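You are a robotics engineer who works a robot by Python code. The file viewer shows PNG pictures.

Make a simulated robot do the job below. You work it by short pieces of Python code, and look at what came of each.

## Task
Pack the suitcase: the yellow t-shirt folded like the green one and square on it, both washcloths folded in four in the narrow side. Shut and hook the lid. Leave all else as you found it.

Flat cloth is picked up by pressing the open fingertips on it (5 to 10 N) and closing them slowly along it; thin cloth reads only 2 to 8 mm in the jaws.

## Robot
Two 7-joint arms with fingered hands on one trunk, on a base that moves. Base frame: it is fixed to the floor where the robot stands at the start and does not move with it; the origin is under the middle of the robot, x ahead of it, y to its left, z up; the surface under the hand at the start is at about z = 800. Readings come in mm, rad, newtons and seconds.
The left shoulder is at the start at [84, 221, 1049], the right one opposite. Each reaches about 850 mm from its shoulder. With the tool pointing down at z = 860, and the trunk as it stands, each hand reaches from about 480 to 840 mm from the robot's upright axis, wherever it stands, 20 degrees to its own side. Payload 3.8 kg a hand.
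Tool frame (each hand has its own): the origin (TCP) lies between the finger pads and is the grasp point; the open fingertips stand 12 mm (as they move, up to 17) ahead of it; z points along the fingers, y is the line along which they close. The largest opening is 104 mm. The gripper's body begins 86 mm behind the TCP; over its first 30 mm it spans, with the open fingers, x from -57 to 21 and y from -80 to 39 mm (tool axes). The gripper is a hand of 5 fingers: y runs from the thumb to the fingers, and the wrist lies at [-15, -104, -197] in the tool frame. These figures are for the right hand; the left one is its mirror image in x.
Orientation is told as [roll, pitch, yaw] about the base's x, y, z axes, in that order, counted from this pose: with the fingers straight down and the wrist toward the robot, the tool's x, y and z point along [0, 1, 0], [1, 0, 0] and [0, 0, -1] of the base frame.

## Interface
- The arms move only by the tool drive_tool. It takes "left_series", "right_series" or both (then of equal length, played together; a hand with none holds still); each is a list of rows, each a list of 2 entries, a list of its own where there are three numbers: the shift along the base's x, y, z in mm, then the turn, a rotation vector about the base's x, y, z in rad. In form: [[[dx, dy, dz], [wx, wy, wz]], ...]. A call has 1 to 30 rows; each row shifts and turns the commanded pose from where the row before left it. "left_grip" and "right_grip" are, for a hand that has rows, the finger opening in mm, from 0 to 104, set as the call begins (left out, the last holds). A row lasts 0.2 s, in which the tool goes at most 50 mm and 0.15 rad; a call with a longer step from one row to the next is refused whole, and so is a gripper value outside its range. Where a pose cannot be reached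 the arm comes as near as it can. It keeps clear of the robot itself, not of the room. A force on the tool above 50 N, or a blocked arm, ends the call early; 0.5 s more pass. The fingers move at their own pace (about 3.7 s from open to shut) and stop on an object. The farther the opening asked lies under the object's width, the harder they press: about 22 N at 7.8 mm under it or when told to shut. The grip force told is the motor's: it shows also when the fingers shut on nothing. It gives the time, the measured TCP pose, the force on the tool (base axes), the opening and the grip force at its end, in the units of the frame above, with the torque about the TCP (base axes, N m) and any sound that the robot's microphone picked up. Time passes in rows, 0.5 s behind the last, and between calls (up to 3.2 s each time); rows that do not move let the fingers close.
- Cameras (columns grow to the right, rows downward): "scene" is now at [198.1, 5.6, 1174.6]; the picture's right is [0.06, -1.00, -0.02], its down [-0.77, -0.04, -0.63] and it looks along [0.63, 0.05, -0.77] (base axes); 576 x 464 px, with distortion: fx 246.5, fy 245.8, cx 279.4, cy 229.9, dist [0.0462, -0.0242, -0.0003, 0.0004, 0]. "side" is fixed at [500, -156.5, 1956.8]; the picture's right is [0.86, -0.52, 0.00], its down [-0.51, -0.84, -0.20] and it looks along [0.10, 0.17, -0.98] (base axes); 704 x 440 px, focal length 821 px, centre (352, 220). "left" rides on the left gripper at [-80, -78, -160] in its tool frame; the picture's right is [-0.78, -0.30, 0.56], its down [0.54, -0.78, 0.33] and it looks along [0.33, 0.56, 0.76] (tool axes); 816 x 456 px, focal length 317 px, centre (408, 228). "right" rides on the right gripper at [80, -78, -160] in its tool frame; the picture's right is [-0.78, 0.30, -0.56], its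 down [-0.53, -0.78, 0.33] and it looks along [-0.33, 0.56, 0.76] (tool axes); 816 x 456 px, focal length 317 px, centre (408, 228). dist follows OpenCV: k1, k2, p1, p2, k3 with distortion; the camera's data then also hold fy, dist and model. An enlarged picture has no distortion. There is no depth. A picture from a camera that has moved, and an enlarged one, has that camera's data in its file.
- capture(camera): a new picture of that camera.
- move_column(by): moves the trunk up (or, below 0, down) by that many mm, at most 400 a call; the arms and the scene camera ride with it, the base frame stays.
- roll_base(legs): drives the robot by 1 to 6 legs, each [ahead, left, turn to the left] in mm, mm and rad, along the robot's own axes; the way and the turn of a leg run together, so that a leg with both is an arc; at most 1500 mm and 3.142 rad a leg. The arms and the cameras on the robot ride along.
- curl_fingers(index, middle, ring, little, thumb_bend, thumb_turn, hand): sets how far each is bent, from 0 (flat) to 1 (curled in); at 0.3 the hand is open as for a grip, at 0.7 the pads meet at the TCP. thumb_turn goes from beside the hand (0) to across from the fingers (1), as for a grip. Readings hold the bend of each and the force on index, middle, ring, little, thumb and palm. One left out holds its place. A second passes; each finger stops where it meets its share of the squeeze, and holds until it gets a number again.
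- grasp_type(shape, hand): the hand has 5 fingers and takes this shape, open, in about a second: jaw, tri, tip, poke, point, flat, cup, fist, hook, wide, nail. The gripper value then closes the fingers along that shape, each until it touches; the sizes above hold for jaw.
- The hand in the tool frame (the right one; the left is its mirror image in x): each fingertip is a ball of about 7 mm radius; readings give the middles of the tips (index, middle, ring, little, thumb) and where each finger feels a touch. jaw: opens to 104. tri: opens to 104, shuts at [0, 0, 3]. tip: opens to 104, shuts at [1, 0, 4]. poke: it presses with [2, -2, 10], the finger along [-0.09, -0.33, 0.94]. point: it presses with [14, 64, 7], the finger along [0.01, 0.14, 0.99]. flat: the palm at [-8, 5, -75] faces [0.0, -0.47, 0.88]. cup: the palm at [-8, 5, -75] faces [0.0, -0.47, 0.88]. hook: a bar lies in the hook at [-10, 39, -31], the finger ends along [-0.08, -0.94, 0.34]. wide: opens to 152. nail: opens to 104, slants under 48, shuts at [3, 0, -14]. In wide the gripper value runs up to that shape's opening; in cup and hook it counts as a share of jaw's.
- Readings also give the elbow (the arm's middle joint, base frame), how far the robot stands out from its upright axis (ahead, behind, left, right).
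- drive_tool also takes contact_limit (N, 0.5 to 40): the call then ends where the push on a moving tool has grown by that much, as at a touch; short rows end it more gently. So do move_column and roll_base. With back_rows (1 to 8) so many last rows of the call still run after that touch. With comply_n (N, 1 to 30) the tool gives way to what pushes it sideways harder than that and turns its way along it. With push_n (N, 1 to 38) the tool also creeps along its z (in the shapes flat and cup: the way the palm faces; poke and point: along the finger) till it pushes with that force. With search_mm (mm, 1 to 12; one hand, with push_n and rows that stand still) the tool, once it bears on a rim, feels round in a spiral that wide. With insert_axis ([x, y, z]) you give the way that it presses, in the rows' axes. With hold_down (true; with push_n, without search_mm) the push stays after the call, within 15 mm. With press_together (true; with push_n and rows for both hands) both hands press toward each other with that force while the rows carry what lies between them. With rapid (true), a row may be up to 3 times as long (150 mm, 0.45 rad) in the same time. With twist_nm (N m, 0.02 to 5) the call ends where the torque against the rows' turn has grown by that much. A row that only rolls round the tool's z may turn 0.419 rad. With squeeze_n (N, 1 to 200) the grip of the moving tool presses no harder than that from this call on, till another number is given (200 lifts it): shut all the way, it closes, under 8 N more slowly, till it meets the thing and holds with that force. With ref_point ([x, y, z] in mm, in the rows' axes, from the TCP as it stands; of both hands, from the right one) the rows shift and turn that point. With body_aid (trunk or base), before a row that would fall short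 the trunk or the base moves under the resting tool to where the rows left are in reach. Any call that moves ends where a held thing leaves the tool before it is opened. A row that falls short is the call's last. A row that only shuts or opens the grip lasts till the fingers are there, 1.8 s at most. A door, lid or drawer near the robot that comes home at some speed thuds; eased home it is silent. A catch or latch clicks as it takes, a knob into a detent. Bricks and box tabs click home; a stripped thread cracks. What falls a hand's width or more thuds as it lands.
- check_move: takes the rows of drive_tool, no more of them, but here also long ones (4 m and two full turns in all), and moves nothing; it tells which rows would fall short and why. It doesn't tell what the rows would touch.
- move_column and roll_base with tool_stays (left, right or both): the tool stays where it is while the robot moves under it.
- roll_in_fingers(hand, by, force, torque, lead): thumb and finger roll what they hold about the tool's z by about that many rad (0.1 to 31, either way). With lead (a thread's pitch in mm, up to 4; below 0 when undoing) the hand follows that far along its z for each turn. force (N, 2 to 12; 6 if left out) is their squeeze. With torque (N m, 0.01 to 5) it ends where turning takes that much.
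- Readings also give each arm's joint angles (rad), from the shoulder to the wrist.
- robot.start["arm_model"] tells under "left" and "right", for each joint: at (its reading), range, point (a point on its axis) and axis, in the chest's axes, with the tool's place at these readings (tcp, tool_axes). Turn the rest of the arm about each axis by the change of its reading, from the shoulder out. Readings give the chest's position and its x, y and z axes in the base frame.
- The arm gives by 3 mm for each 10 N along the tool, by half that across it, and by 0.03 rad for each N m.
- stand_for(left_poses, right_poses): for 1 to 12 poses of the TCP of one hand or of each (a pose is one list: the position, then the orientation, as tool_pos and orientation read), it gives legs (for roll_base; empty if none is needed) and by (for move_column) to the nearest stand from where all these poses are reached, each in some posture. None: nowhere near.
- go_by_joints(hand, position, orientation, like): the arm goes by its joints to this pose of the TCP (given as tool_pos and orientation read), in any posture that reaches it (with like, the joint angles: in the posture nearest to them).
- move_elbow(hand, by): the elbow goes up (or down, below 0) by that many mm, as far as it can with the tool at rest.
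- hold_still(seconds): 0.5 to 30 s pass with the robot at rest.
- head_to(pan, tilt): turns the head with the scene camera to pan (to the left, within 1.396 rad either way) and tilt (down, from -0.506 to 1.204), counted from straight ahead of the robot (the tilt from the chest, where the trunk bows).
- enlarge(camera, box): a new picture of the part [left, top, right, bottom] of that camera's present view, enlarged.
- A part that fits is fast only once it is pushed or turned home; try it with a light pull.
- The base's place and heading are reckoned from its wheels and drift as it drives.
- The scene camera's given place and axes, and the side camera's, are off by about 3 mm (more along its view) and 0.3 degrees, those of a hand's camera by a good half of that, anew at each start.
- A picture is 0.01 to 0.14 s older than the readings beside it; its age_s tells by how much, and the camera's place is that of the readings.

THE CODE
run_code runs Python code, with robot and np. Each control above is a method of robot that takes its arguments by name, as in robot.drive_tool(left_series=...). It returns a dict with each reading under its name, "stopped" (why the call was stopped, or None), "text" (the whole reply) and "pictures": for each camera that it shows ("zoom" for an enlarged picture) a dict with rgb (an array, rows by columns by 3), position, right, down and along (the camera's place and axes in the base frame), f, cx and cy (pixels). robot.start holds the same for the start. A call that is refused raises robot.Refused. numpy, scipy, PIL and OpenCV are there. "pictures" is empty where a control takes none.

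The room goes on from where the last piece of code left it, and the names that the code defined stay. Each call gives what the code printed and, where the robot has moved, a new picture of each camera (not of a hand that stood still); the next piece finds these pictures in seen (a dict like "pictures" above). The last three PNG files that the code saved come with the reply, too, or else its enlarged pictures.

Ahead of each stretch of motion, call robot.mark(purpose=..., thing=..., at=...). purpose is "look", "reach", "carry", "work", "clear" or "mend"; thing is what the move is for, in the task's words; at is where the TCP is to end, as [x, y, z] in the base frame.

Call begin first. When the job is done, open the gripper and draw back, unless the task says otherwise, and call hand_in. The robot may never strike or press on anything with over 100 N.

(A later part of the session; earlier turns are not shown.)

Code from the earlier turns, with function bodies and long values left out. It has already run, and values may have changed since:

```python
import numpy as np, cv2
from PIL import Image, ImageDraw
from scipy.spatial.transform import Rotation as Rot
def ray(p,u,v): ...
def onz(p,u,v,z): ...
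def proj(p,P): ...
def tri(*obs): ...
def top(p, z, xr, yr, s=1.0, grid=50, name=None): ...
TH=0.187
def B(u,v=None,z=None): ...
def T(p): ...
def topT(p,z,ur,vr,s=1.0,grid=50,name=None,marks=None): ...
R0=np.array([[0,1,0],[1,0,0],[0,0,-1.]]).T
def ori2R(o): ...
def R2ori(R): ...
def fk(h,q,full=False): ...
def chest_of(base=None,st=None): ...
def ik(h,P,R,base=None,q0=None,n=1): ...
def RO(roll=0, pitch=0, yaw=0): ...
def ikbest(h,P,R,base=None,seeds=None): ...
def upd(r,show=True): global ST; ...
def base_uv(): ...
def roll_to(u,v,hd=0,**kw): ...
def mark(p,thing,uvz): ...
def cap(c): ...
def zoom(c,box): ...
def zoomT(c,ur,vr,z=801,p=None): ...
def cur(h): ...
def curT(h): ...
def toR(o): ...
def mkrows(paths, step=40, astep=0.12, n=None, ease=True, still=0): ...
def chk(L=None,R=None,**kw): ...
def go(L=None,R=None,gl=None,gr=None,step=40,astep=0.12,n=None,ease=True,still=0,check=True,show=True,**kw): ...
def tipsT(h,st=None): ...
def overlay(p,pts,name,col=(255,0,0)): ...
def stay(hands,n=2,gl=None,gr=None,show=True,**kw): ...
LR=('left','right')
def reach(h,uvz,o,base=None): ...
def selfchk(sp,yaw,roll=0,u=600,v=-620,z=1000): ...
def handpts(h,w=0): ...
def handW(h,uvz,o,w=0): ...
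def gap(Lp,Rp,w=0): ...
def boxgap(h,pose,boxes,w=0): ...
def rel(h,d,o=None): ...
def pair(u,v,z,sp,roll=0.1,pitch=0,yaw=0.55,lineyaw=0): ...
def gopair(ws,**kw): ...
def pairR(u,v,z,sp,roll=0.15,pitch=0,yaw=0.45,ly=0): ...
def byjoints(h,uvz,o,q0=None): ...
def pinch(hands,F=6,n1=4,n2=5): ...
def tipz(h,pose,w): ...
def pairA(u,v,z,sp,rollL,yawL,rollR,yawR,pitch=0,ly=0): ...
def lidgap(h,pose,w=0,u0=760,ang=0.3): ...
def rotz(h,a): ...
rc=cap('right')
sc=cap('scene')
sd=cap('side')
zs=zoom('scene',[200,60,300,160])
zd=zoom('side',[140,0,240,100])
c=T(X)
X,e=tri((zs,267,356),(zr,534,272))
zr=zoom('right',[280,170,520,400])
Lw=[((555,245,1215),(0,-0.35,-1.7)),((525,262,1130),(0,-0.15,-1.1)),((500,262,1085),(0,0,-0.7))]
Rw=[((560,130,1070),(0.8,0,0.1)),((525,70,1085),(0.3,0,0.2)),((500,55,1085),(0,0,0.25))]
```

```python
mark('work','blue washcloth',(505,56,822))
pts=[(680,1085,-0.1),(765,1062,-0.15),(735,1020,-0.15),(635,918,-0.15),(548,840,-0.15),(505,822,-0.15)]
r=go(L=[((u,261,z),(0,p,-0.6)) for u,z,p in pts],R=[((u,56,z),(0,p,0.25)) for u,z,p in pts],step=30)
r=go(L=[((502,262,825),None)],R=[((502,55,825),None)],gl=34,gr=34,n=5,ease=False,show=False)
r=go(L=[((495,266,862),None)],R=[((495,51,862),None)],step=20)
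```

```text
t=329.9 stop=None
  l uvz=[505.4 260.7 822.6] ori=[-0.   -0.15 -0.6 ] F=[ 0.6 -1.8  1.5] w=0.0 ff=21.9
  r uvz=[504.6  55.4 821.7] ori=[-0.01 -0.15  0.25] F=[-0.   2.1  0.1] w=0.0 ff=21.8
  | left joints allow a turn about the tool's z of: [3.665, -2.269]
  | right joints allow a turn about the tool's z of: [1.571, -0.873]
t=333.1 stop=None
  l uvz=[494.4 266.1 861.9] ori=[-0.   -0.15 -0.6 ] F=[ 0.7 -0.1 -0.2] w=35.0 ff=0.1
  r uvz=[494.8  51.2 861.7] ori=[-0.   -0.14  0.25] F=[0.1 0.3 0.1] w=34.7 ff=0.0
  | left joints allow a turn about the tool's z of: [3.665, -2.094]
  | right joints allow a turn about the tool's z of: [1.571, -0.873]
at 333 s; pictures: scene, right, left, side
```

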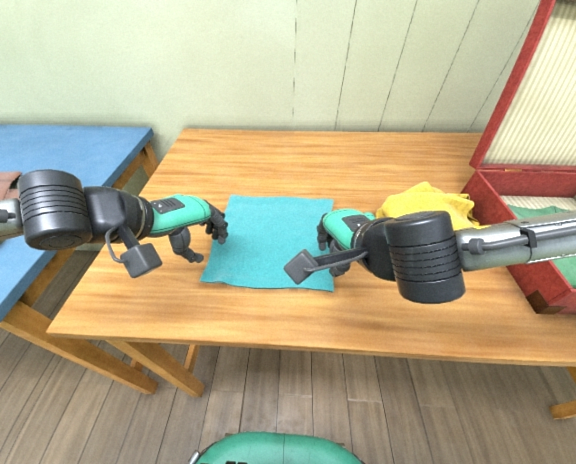

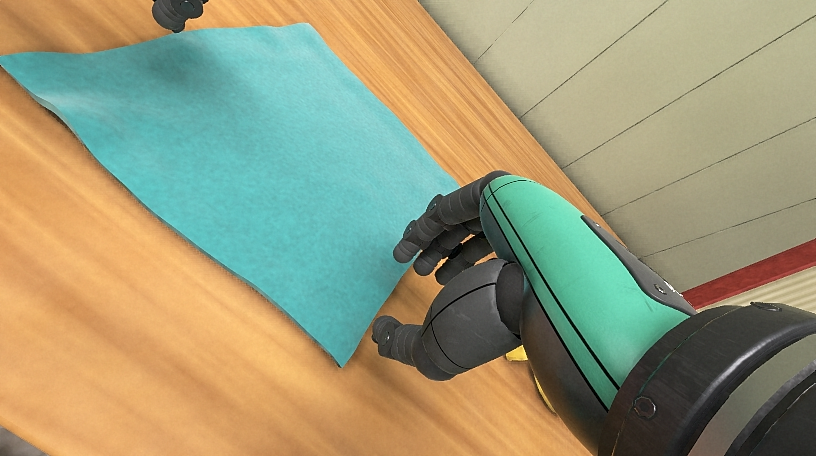

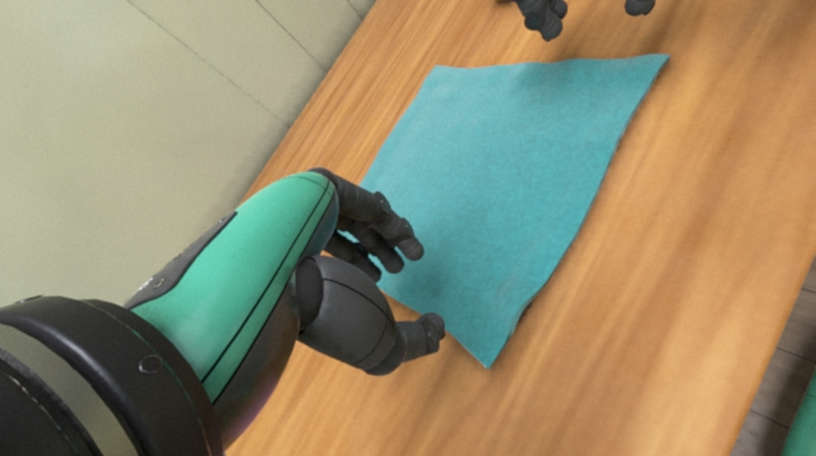

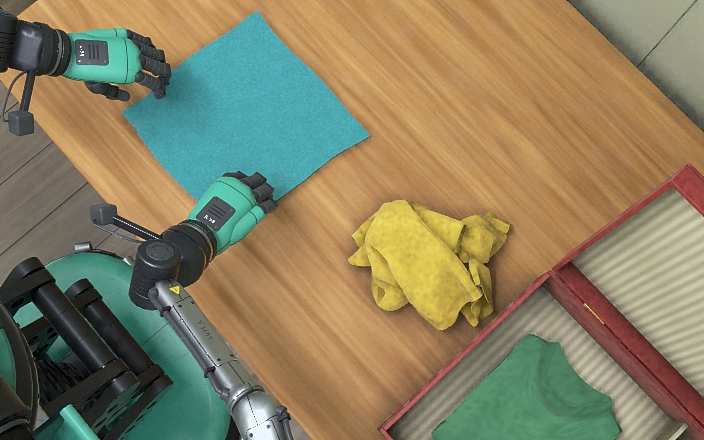

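```python
sc=seen['scene'];rc=seen['right'];lc=seen['left'];sd=seen['side']
zs=zoom('scene',[190,185,345,300])
for n,o in dict(NL=[(sc,200,281),(lc,489,368),(sd,122,113),(rc,-2,55)],NR=[(sc,334,291),(rc,342,367),(lc,669,54)],FL=[(sc,230,196),(rc,307,23),(sd,257,11)],FR=[(sc,334,199),(lc,435,65),(sd,370,136)]).items():
    print(n,[T(onz(*a,804))[:2].round(0) for a in o])
a=topT(zs,804,(440,780),(0,340),1.6); b=topT(rc,804,(440,780),(0,340),1.6); c=topT(lc,804,(440,780),(0,340),1.6)
Image.fromarray(np.hstack([a,b,c])).save('a.png')
```

```text
NL [array([459., 294.]), array([456., 285.]), array([476., 277.]), array([466., 294.])]
NR [array([457.,  43.]), array([459.,  37.]), array([454.,  34.])]
FL [array([709., 291.]), array([718., 285.]), array([729., 267.])]
FR [array([714.,  26.]), array([712.,  16.]), array([724.,   7.])]
at 333 s; pictures: a.png
```

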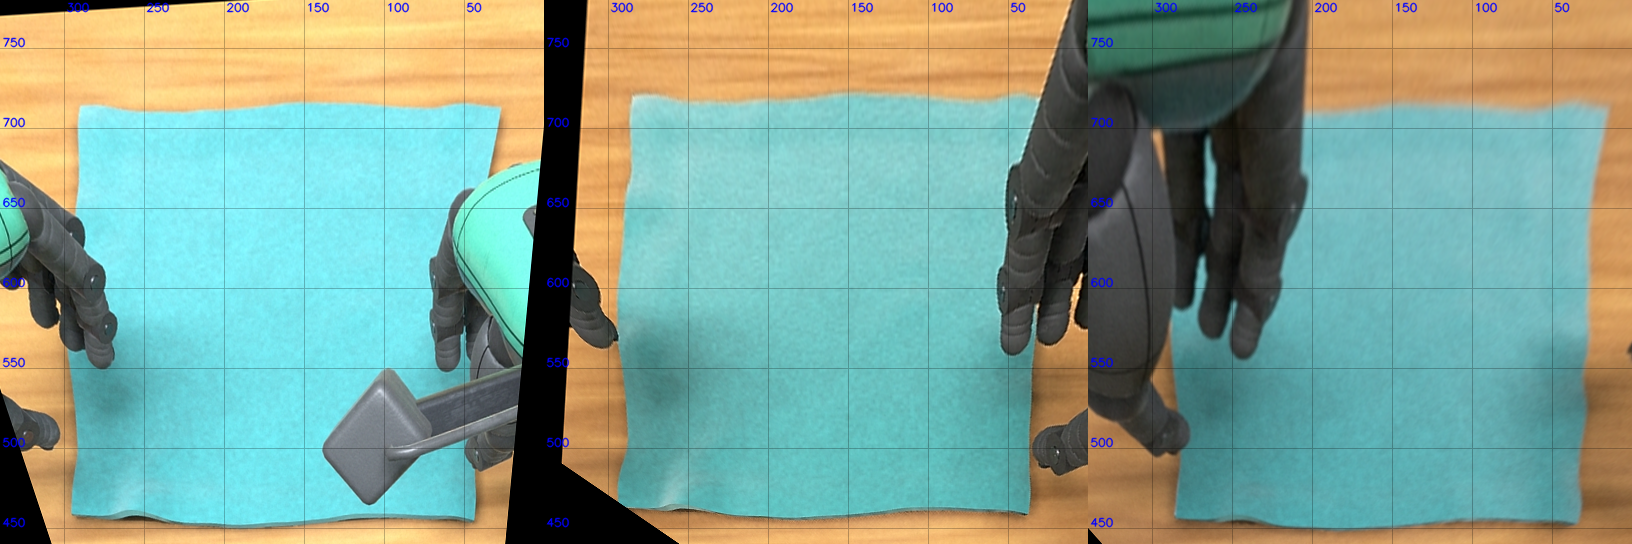

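```python
mark('reach','blue washcloth',(594,53,816))
r=go(L=[((560,267,855),(0,-0.05,-0.25)),((588.5,267,835),(0,0,-0.07)),((588.5,267,819),(0,0,-0.07))],R=[((565,52,855),(0,-0.05,0.15)),((594,52,835),(0,0,0.11)),((594,52,819),(0,0,0.11))],gl=31,gr=31,step=22,show=False)
r=pinch(LR,7,4,6)
mark('work','blue washcloth',(528,53,822))
ws=[pairR(600,160,875,214,0,-0.03,0.09,0.01),pairR(660,160,950,213,0,-0.12,0.1)]+[pairR(528+s,160,z,213,0,p,0.1) for s,z,p in ((140,940,-0.13),(130,922,-0.15),(85,870,-0.25),(37,834,-0.35),(0,824,-0.35))]
r=gopair(ws,step=26)
r=gopair([pairR(525,160,826,213,0,-0.33,0.1)],gl=23,gr=23,n=4,ease=False,show=False)
mark('clear','blue washcloth',(520,50,865))
r=gopair([pairR(518,160,865,216,0,-0.28,0.12)],step=25,show=False)
zs=zoom('side',[140,30,360,240])
```

```text
t=339.1 stop=None
  l uvz=[588.5 265.1 811.1] ori=[-0.   -0.01 -0.07] F=[-0.3 -1.1  8.7] w=0.0 ff=21.9
  r uvz=[594.1  52.6 816.3] ori=[ 0.   -0.01  0.11] F=[-1.4  0.5  6.8] w=0.0 ff=22.5
  | left joints allow a turn about the tool's z of: [3.665, -2.094]
  | right joints allow a turn about the tool's z of: [2.094, -0.698]
t=342.6 stop=None
  l uvz=[527.4 267.6 818.9] ori=[ 0.04 -0.34 -0.1 ] F=[ 0.2 -2.6  0.5] w=0.0 ff=21.7
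  r uvz=[527.5  52.7 820.1] ori=[-0.03 -0.34  0.1 ] F=[0.2 3.3 1.2] w=0.0 ff=22.3
  | left joints allow a turn about the tool's z of: [0.873, -1.571]
  | right joints allow a turn about the tool's z of: [1.396, -1.047]
at 345 s; pictures: scene, right, left, side, 436_zoom.png
```

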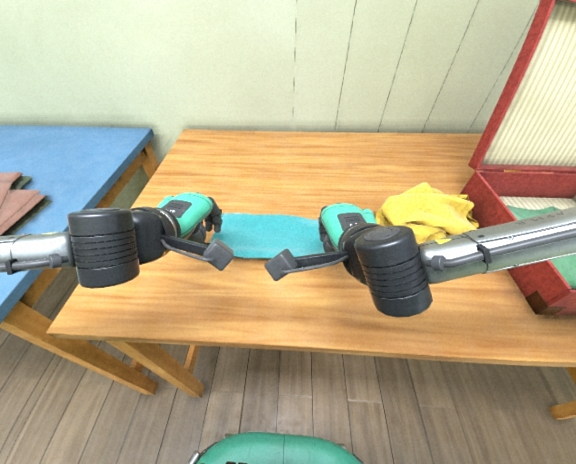

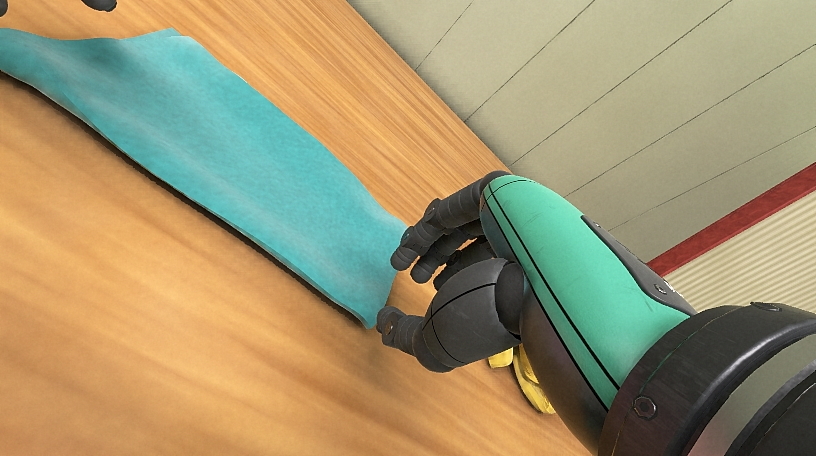

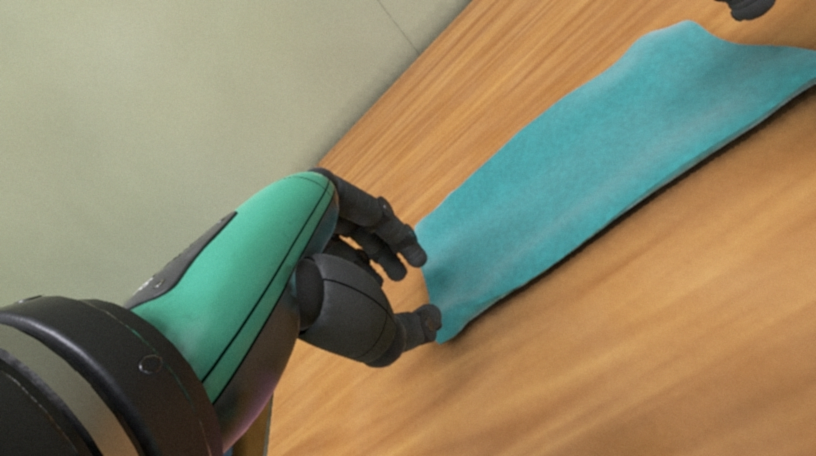

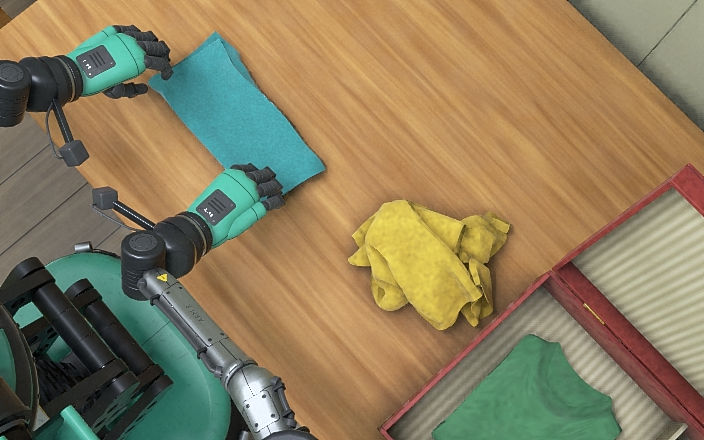

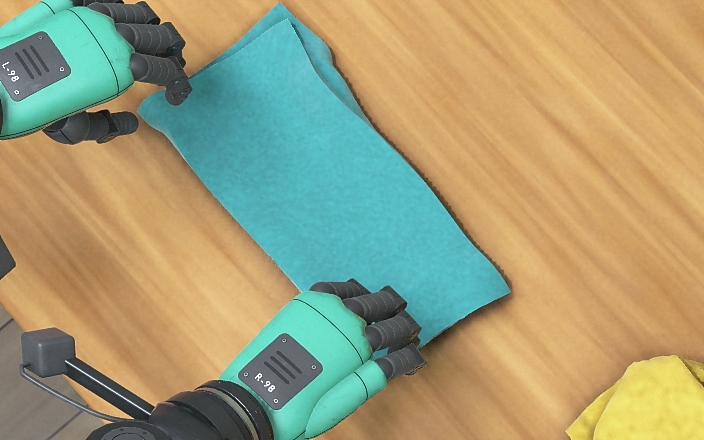

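```python
sc=seen['scene'];rc=seen['right'];lc=seen['left'];sd=seen['side']
def Rb(pitch,yaw,roll=0): return Rot.from_euler('z',TH).as_matrix()@Rot.from_euler('x',roll).as_matrix()@Rot.from_euler('y',pitch).as_matrix()@Rot.from_euler('z',yaw).as_matrix()@R0
def pairB(un,uf,vL,vR,z,roll=0,t=0.07): return ((un,vL,z),Rb(-t,-np.pi/2,roll)),((uf,vR,z),Rb(t,np.pi/2,roll))
print('left cam FR',T(onz(lc,690,20,808)).round(0),'NL',T(onz(lc,443,343,808)).round(0),' right cam FL',T(onz(rc,172,29,804)).round(0),T(onz(rc,183,36,808)).round(0),'NR',T(onz(rc,369,329,808)).round(0))
zs2=zoom('scene',[195,195,350,275]); a=topT(zs2,808,(490,700),(0,330),2); b=topT(rc,808,(490,700),(0,330),2); c=topT(lc,808,(490,700),(0,330),2); d=topT(zs,808,(490,700),(0,330),2)
Image.fromarray(np.vstack([np.hstack([a,b]),np.hstack([c,d])])).save('a.png')
for sp in (90,95,100): print(sp,gap(*pairB(540,540+sp,155,155,822),32),gap(*pairB(540,540+sp,155,155,822),0))
```

```text
left cam FR [615.  14. 808.] NL [512. 291. 808.]  right cam FL [649. 299. 804.] [646. 287. 808.] NR [520.  36. 808.]
90 23.0 21.8
95 27.8 26.7
100 32.6 31.6
at 345 s; pictures: a.png
```

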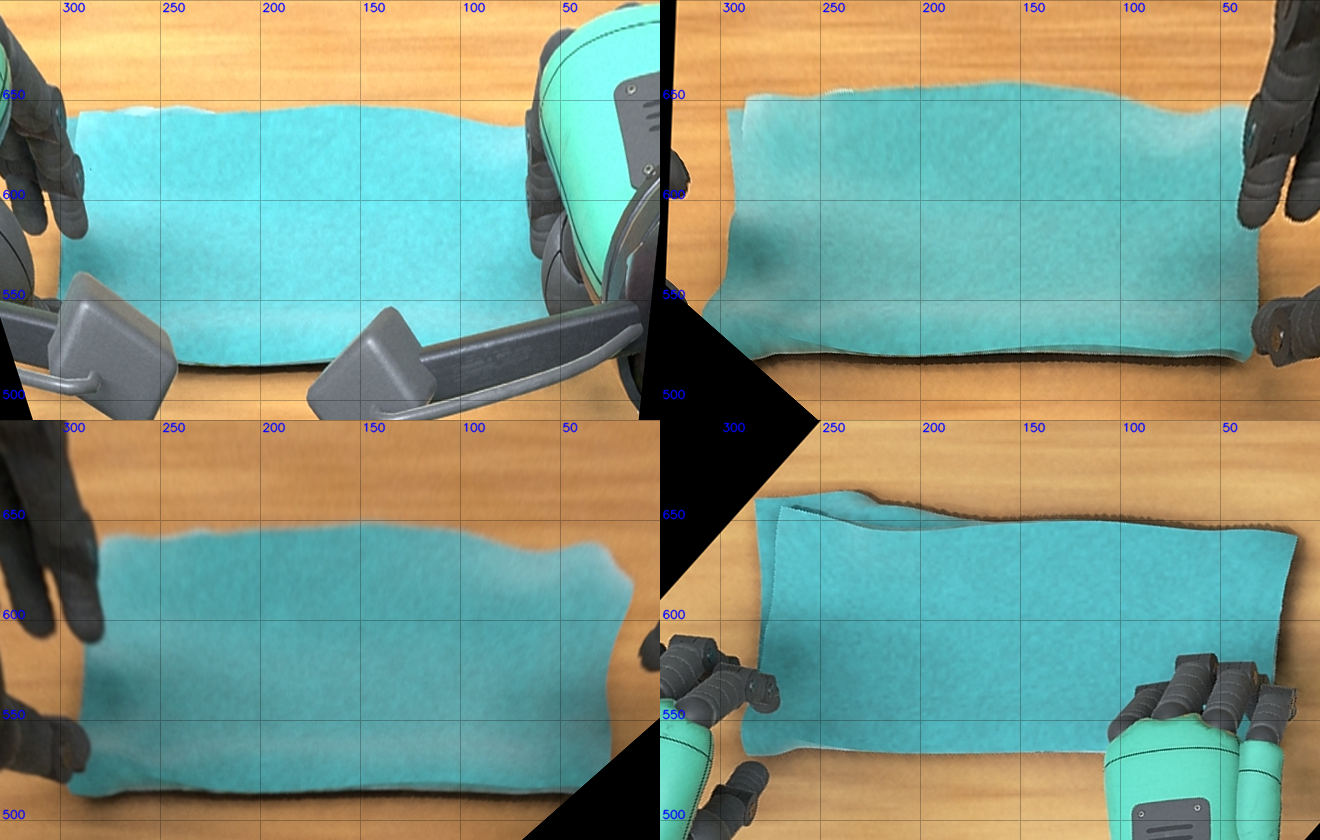

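```python
mark('reach','blue washcloth',(623,153,818))
w1=(((515,270,890),(0,-0.12,-0.8)),((575,45,890),(0,-0.1,0.8)))
ws=[w1,pairB(528,626,215,92,880),pairB(531,623,160,147,855),pairB(531,623,154,153,826)]
print([gap(*w,32) for w in ws])
r=gopair(ws,gl=32,gr=32,step=28,astep=0.14,show=False)
r=stay(LR,5,push_n=7)
zz=zoom('scene',[195,170,350,280]); Image.fromarray(zz['rgb']).save('a.png')
r=stay(LR,6,gl=0,gr=0,push_n=7)
zz=zoom('scene',[195,170,350,280]); Image.fromarray(zz['rgb']).save('b.png')
mark('carry','blue washcloth',(580,140,1045))
r=gopair([pairB(531,623,154,153,880),pairB(515,607,150,149,980),pairB(495,587,145,144,1050)],step=26,still=3)
```

```text
[147.6, 44.7, 23.9, 25.2]
t=349.7 stop=None
  l uvz=[531.6 153.2 814.4] ori=[ 0.07 -0.   -1.58] F=[-0.1  0.5  4.4] w=30.9 ff=0.1
  r uvz=[622.9 152.8 821.5] ori=[0.07 0.   1.57] F=[ 0.8 -0.4  5.7] w=28.8 ff=0.0
  | left joints allow a turn about the tool's z of: [1.396, -3.142]
  | right joints allow a turn about the tool's z of: [1.745, -0.524]
t=352.9 stop=None
  l uvz=[532.7 153.3 815.4] ori=[ 0.08  0.   -1.58] F=[2.2 0.6 6.9] w=0.0 ff=22.4
  r uvz=[621.6 153.2 820.7] ori=[ 0.07 -0.    1.57] F=[-2.   0.1  6.7] w=0.0 ff=22.4
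  | left joints allow a turn about the tool's z of: [1.571, -3.142]
  | right joints allow a turn about the tool's z of: [1.745, -0.524]
t=356.0 stop=None
  l uvz=[ 496.   145.7 1046. ] ori=[ 0.07 -0.   -1.57] F=[ 6.  -0.8 -0.8] w=0.0 ff=21.9
  r uvz=[ 585.9  144.4 1045.9] ori=[0.08 0.   1.57] F=[-5.5  1.1  0.2] w=0.0 ff=22.2
  | left joints allow a turn about the tool's z of: [1.571, -3.84]
  | right joints allow a turn about the tool's z of: [1.745, -0.873]
at 356 s; pictures: scene, right, left, side, a.png, b.png
```

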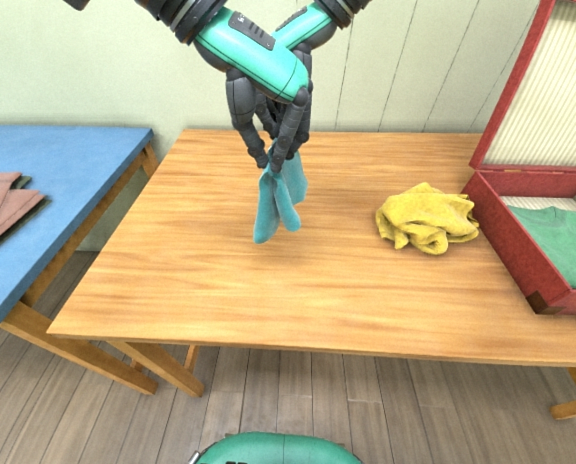

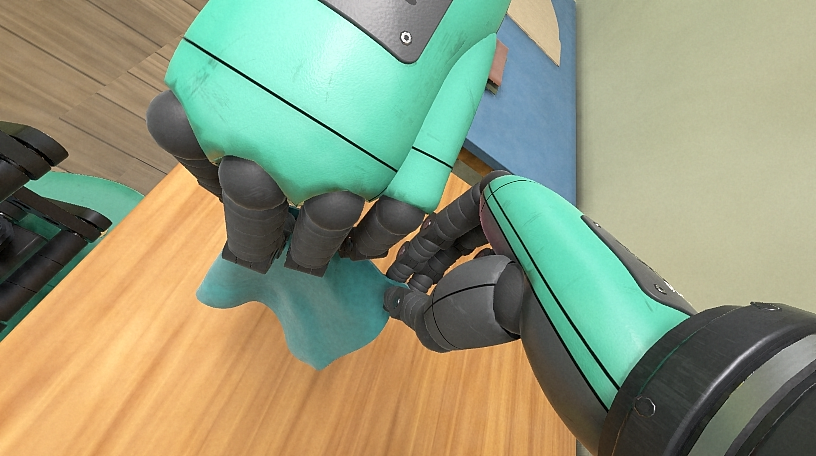

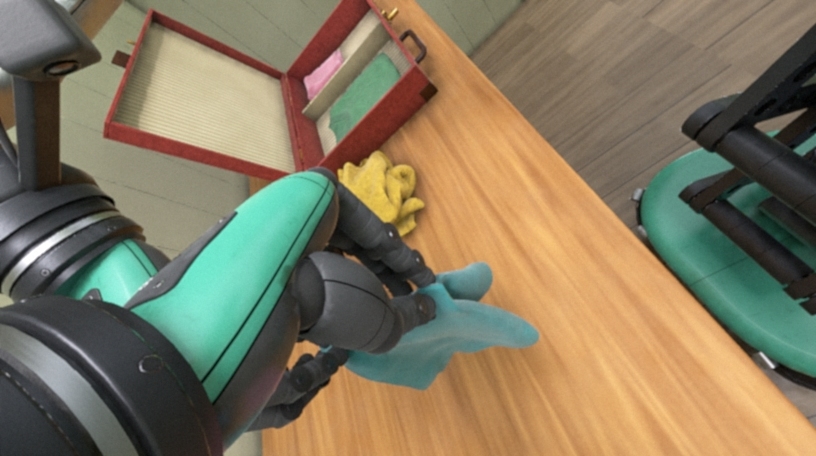

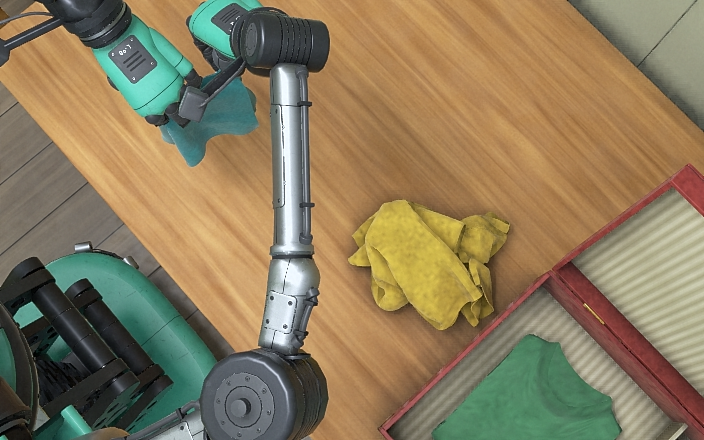

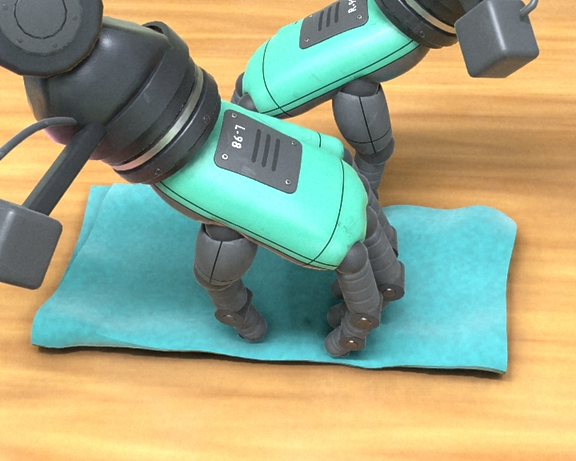

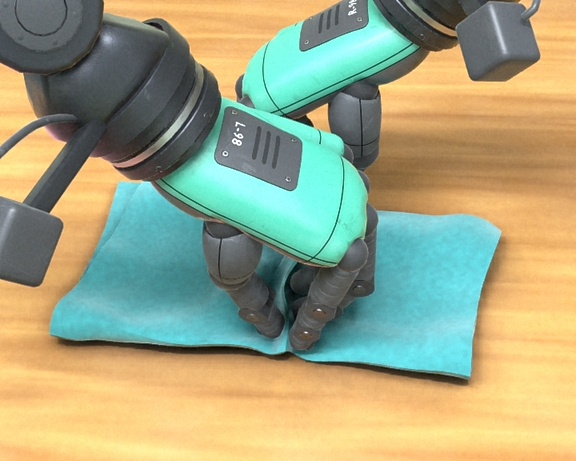

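```python
r=gopair([pairB(492,581,120,119,1052)],step=15,show=False)
r=roll_to(45,-715)
zs=zoom('scene',[200,120,340,290]); zr=zoom('right',[170,200,420,400]); zl=zoom('left',[330,220,580,420])
```

```text
t=363.5 stop=None
  l uvz=[ 493.7 -696.  1051.1] ori=[ 0.07 -0.   -1.57] F=[ 5.7 -0.4 -1.1] w=0.0 ff=22.5
  r uvz=[ 583.2 -697.1 1051.2] ori=[ 0.07 -0.    1.57] F=[-5.5  1.2  0.7] w=0.0 ff=21.9
base (array([  51.6, -709.3]), 0.024)
at 364 s; pictures: scene, right, left, side, 451_zoom.png, 452_zoom.png, 453_zoom.png
```

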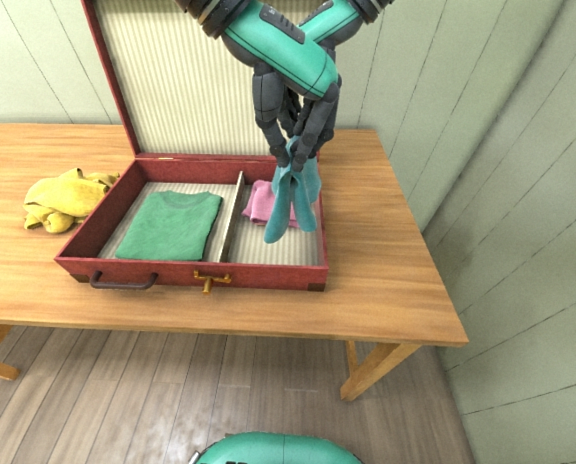

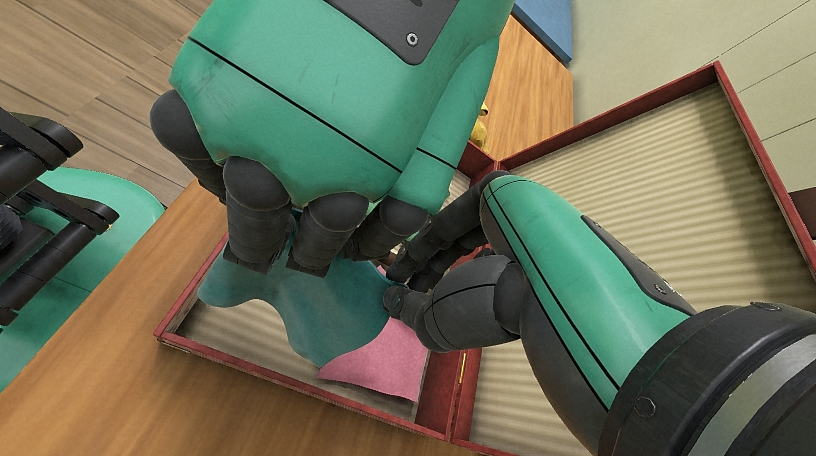

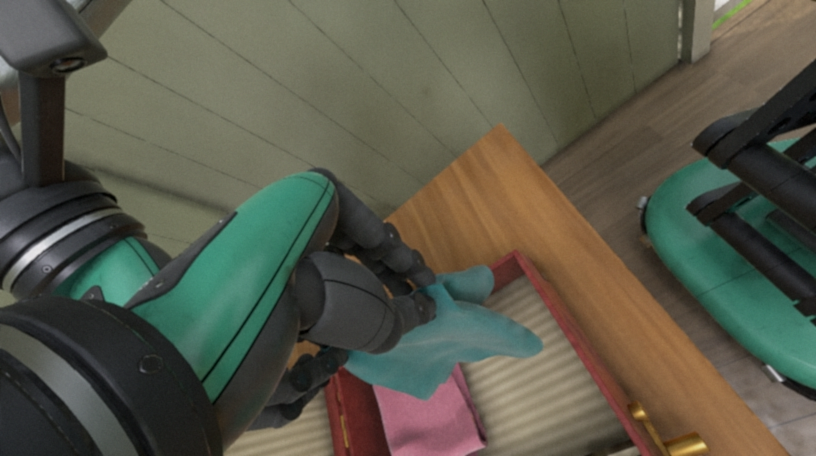

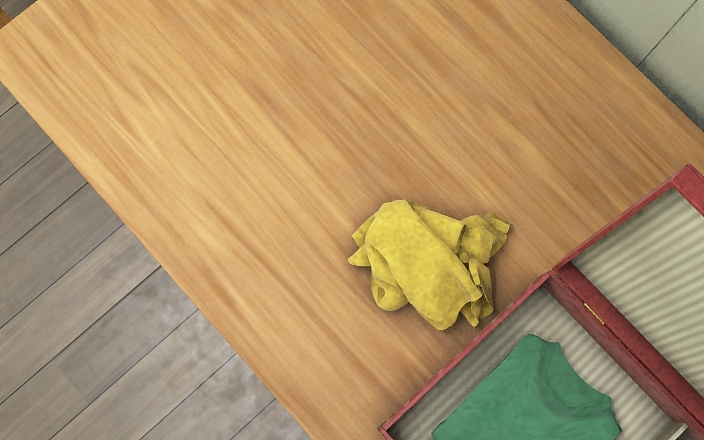

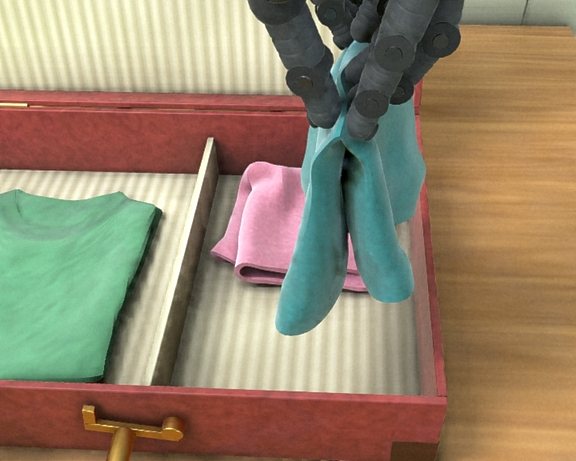

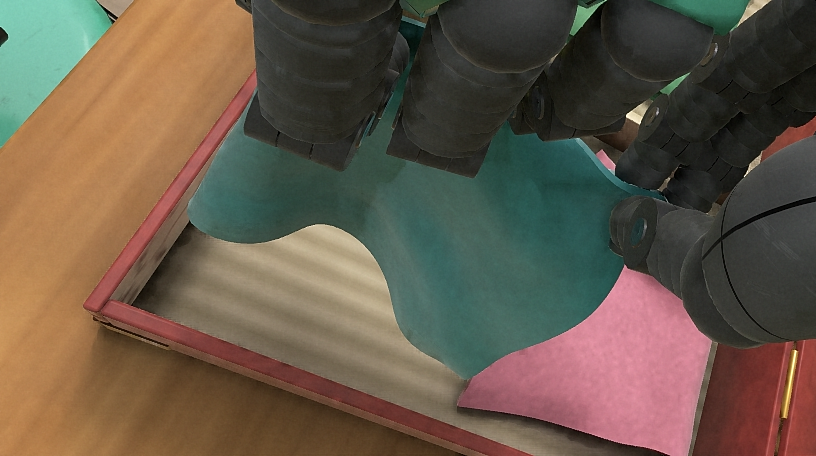

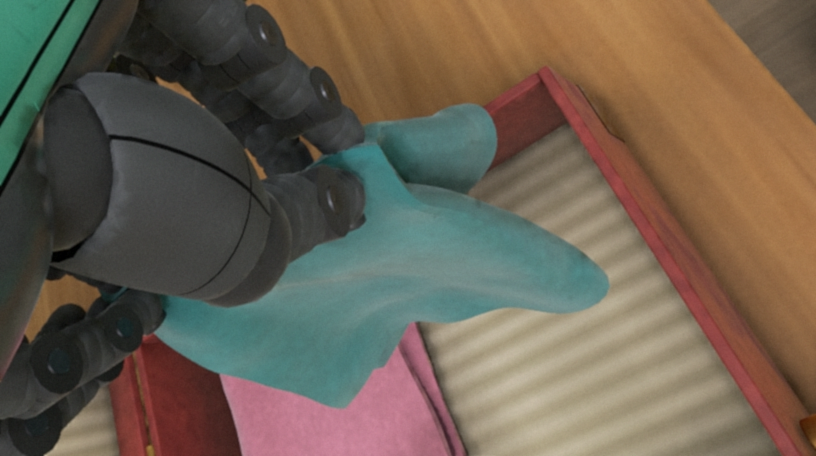

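```python
sc=seen['scene'];rc=seen['right'];lc=seen['left']
print('front inner rim',[T(onz(*o,876)).round(0) for o in ((zl,538,75),(zl,760,430),(zr,107,299),(zr,245,110))])
print('right inner rim',[T(onz(*o,876)).round(0) for o in ((zr,107,299),(zr,520,452),(zl,538,75),(zl,487,108))])
print('divider top',[T(onz(*o,853)).round(0) for o in ((zs,161,383),(zs,214,142))],'scene FR',T(onz(zs,438,395,876)).round(0))
for n,o in dict(Lnear=[(zs,290,334),(zl,606,290)],Rnear=[(zs,400,301),(zl,490,115),(zr,192,225)],Rfar=[(zs,413,218),(zr,468,379)]).items():
    X,e=tri(*o); print(n,T(X).round(1),e)
print('Lfar ray',[T(onz(zl,343,407,z)).round(0) for z in (915,925,935)])
print('pink near edge',[T(onz(*o,815)).round(0) for o in ((zl,465,452),(zl,417,325),(zr,458,407))])
```

```text
front inner rim [array([ 466., -756.,  876.]), array([ 462., -600.,  876.]), array([ 467., -755.,  876.]), array([ 466., -671.,  876.])]
right inner rim [array([ 467., -755.,  876.]), array([ 638., -750.,  876.]), array([ 466., -756.,  876.]), array([ 496., -755.,  876.])]
divider top [array([ 476., -572.,  853.]), array([ 746., -557.,  853.])] scene FR [ 464. -749.  876.]
Lnear [ 479.2 -657.8  907.4] [1.1, 1.1]
Rnear [ 481.7 -726.4  936.4] [5.5, 2.9, 4.4]
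Rfar [ 597.6 -734.6  899.9] [0.5, 0.5]
Lfar ray [array([ 602., -657.,  915.]), array([ 595., -656.,  925.]), array([ 588., -655.,  935.])]
pink near edge [array([ 607., -628.,  815.]), array([ 606., -692.,  815.]), array([ 621., -738.,  815.])]
at 364 s; pictures: none, as the robot has not moved
```

```python
WALLS=[((460,-578,800),(757,-566,854)),((460,-762,800),(757,-753,877)),((750,-762,800),(757,-305,877)),((457,-762,800),(465,-305,877))]
ws=[pairB(488,574,v,v-1,z) for v,z in ((-712,1005),(-745,966),(-743,946),(-718,922),(-668,892),(-628,872),(-608,864))]
for w in (ws[2],ws[-1]): print(gap(*w,22),boxgap('left',w[0],WALLS,22),boxgap('right',w[1],WALLS,22))
mark('carry','blue washcloth',(574,-608,864))
r=gopair(ws,step=17)
zs=zoom('scene',[200,170,340,290]); zr=zoom('right',[130,180,460,440]); zl=zoom('left',[330,150,640,420])
```

```text
19.0 [163.6, 57.1, 228.8, 59.4] [164.3, 58.0, 146.9, 114.3]
19.0 [5.9, 97.2, 213.2, 7.0] [6.5, 94.1, 122.3, 94.2]
t=367.8 stop=None
  l uvz=[ 487.4 -609.8  863.9] ori=[ 0.07  0.   -1.57] F=[ 0.4 -0.4 -0.6] w=0.0 ff=21.8
  r uvz=[ 573.9 -610.2  863.9] ori=[0.07 0.   1.57] F=[0.  0.1 0.1] w=0.0 ff=22.0
  | left joints allow a turn about the tool's z of: [1.571, -2.967]
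  | right joints allow a turn about the tool's z of: [1.571, -1.047]
at 368 s; pictures: scene, right, left, side, 457_zoom.png, 458_zoom.png, 459_zoom.png
```

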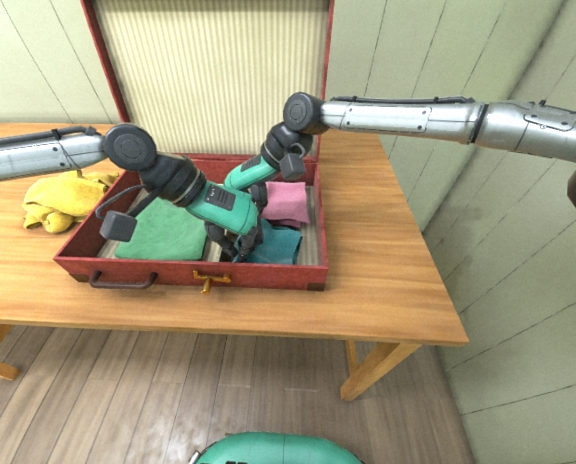

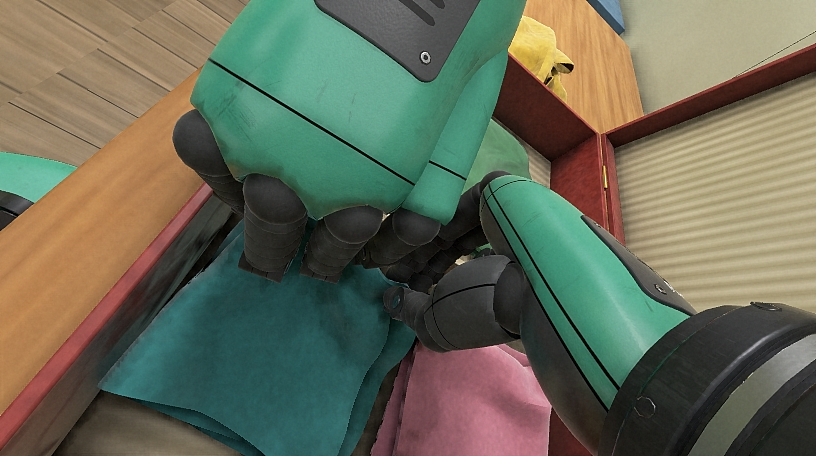

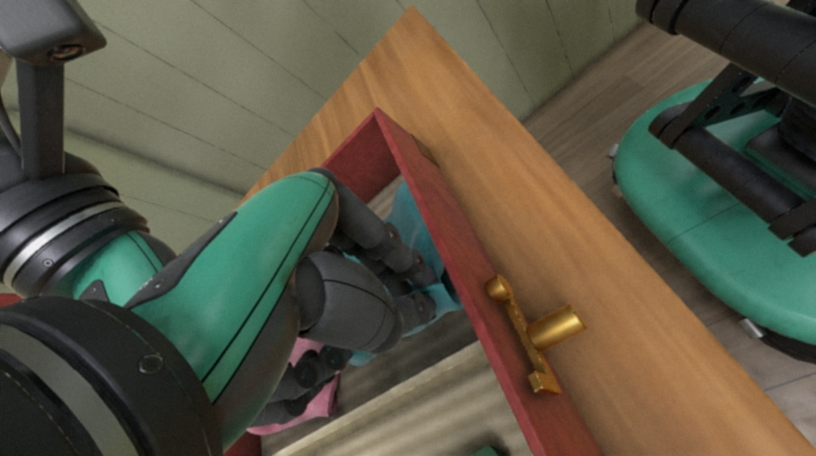

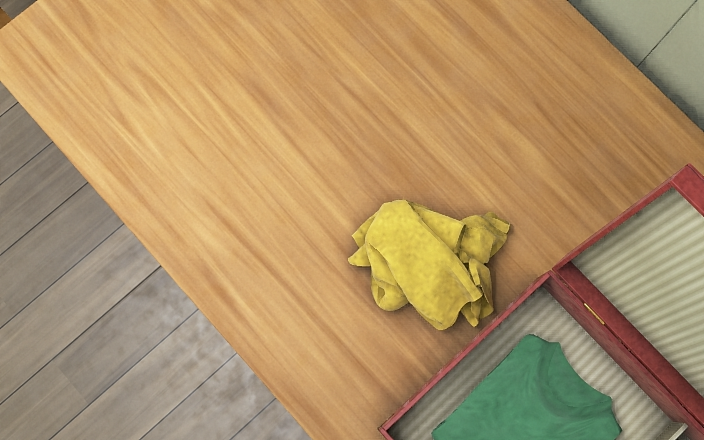

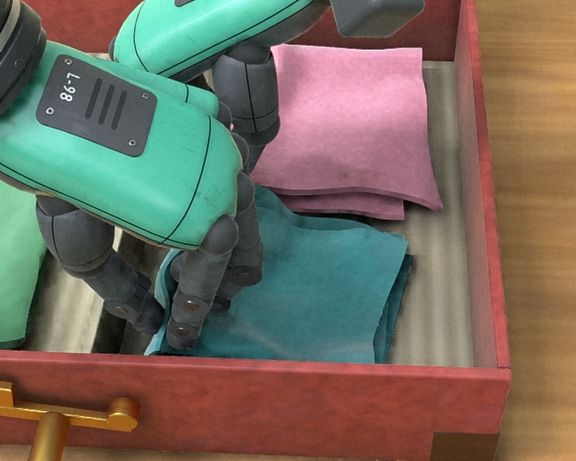

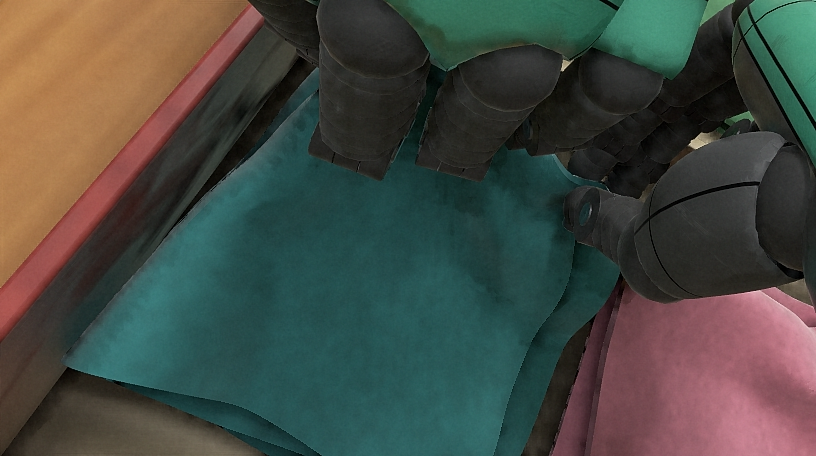

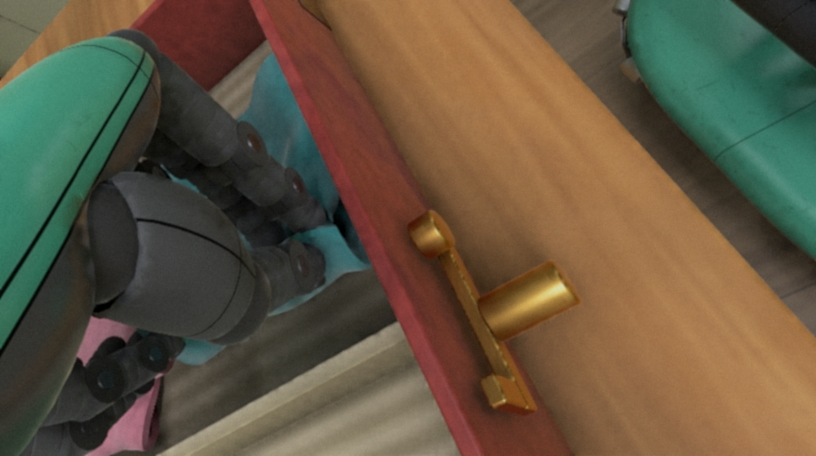

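```python
HOOK_L=zl
mark('clear','blue washcloth',(574,-610,920))
r=stay(LR,5,gl=20,gr=20,show=False)
r=gopair([pairB(489,576,-610,-611,915)],step=20)
```

```text
t=370.8 stop=None
  l uvz=[ 489.4 -610.   914.3] ori=[ 0.07  0.   -1.58] F=[ 0.5 -0.1 -0.4] w=21.1 ff=0.1
  r uvz=[ 576.3 -610.6  914.9] ori=[0.07 0.   1.57] F=[-0.   0.4  0.2] w=20.4 ff=0.1
  | left joints allow a turn about the tool's z of: [1.571, -3.142]
  | right joints allow a turn about the tool's z of: [1.571, -0.873]
at 371 s; pictures: scene, right, left, side
```

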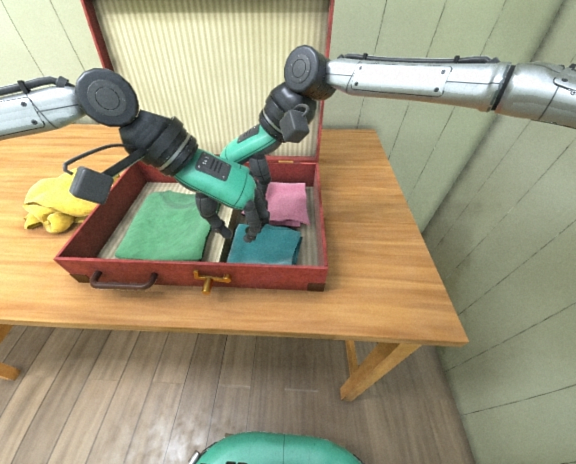

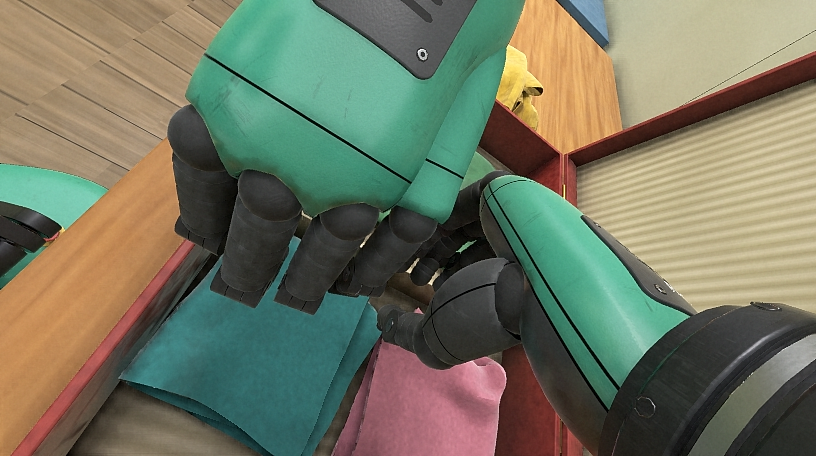

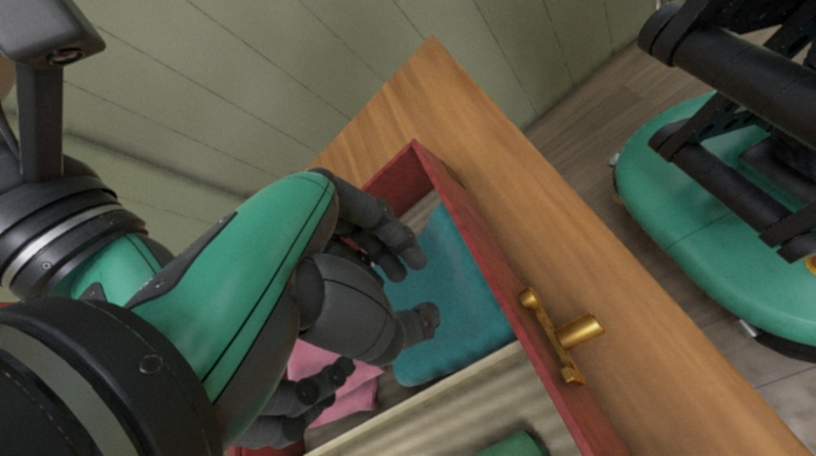

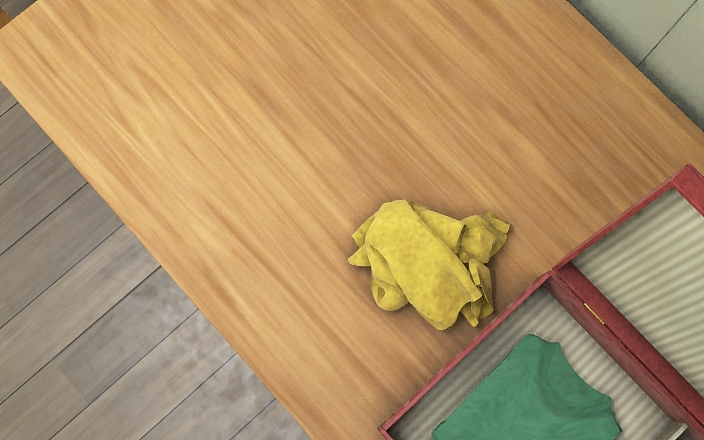

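```python
mark('clear','washcloths',(600,-850,1010))
r=go(L=[((505,-560,960),(0,0,-1.3)),((590,-520,1010),(0,0,-0.2))],R=[((590,-690,960),(0,0,1.3)),((590,-860,1010),(0,0,0.2))],gl=40,gr=40,astep=0.14)
zs=zoom('scene',[215,165,335,275]); zr=zoomT('right',(450,770),(-760,-570),z=820); zl=zoomT('left',(450,770),(-760,-570),z=820)
a=topT(zs,820,(440,780),(-780,-550),2.2); b=topT(zr,820,(440,780),(-780,-550),2.2); c=topT(zl,820,(440,780),(-780,-550),2.2)
Image.fromarray(np.hstack([a,b,c])).save('a.png'); Image.fromarray(zr['rgb']).save('b.png'); Image.fromarray(zl['rgb']).save('c.png')
```

```text
t=373.8 stop=None
  l uvz=[ 590.1 -519.6 1011.4] ori=[-0.01  0.   -0.19] F=[ 0.5 -0.2 -0.3] w=40.2 ff=0.0
  r uvz=[ 589.5 -860.7 1009.6] ori=[ 0.  -0.   0.2] F=[-0.   0.5  0.2] w=39.2 ff=0.0
  | left joints allow a turn about the tool's z of: [2.618, -2.793]
  | right joints allow a turn about the tool's z of: [2.618, -2.793]
at 374 s; pictures: scene, right, left, side, a.png, b.png, c.png
```

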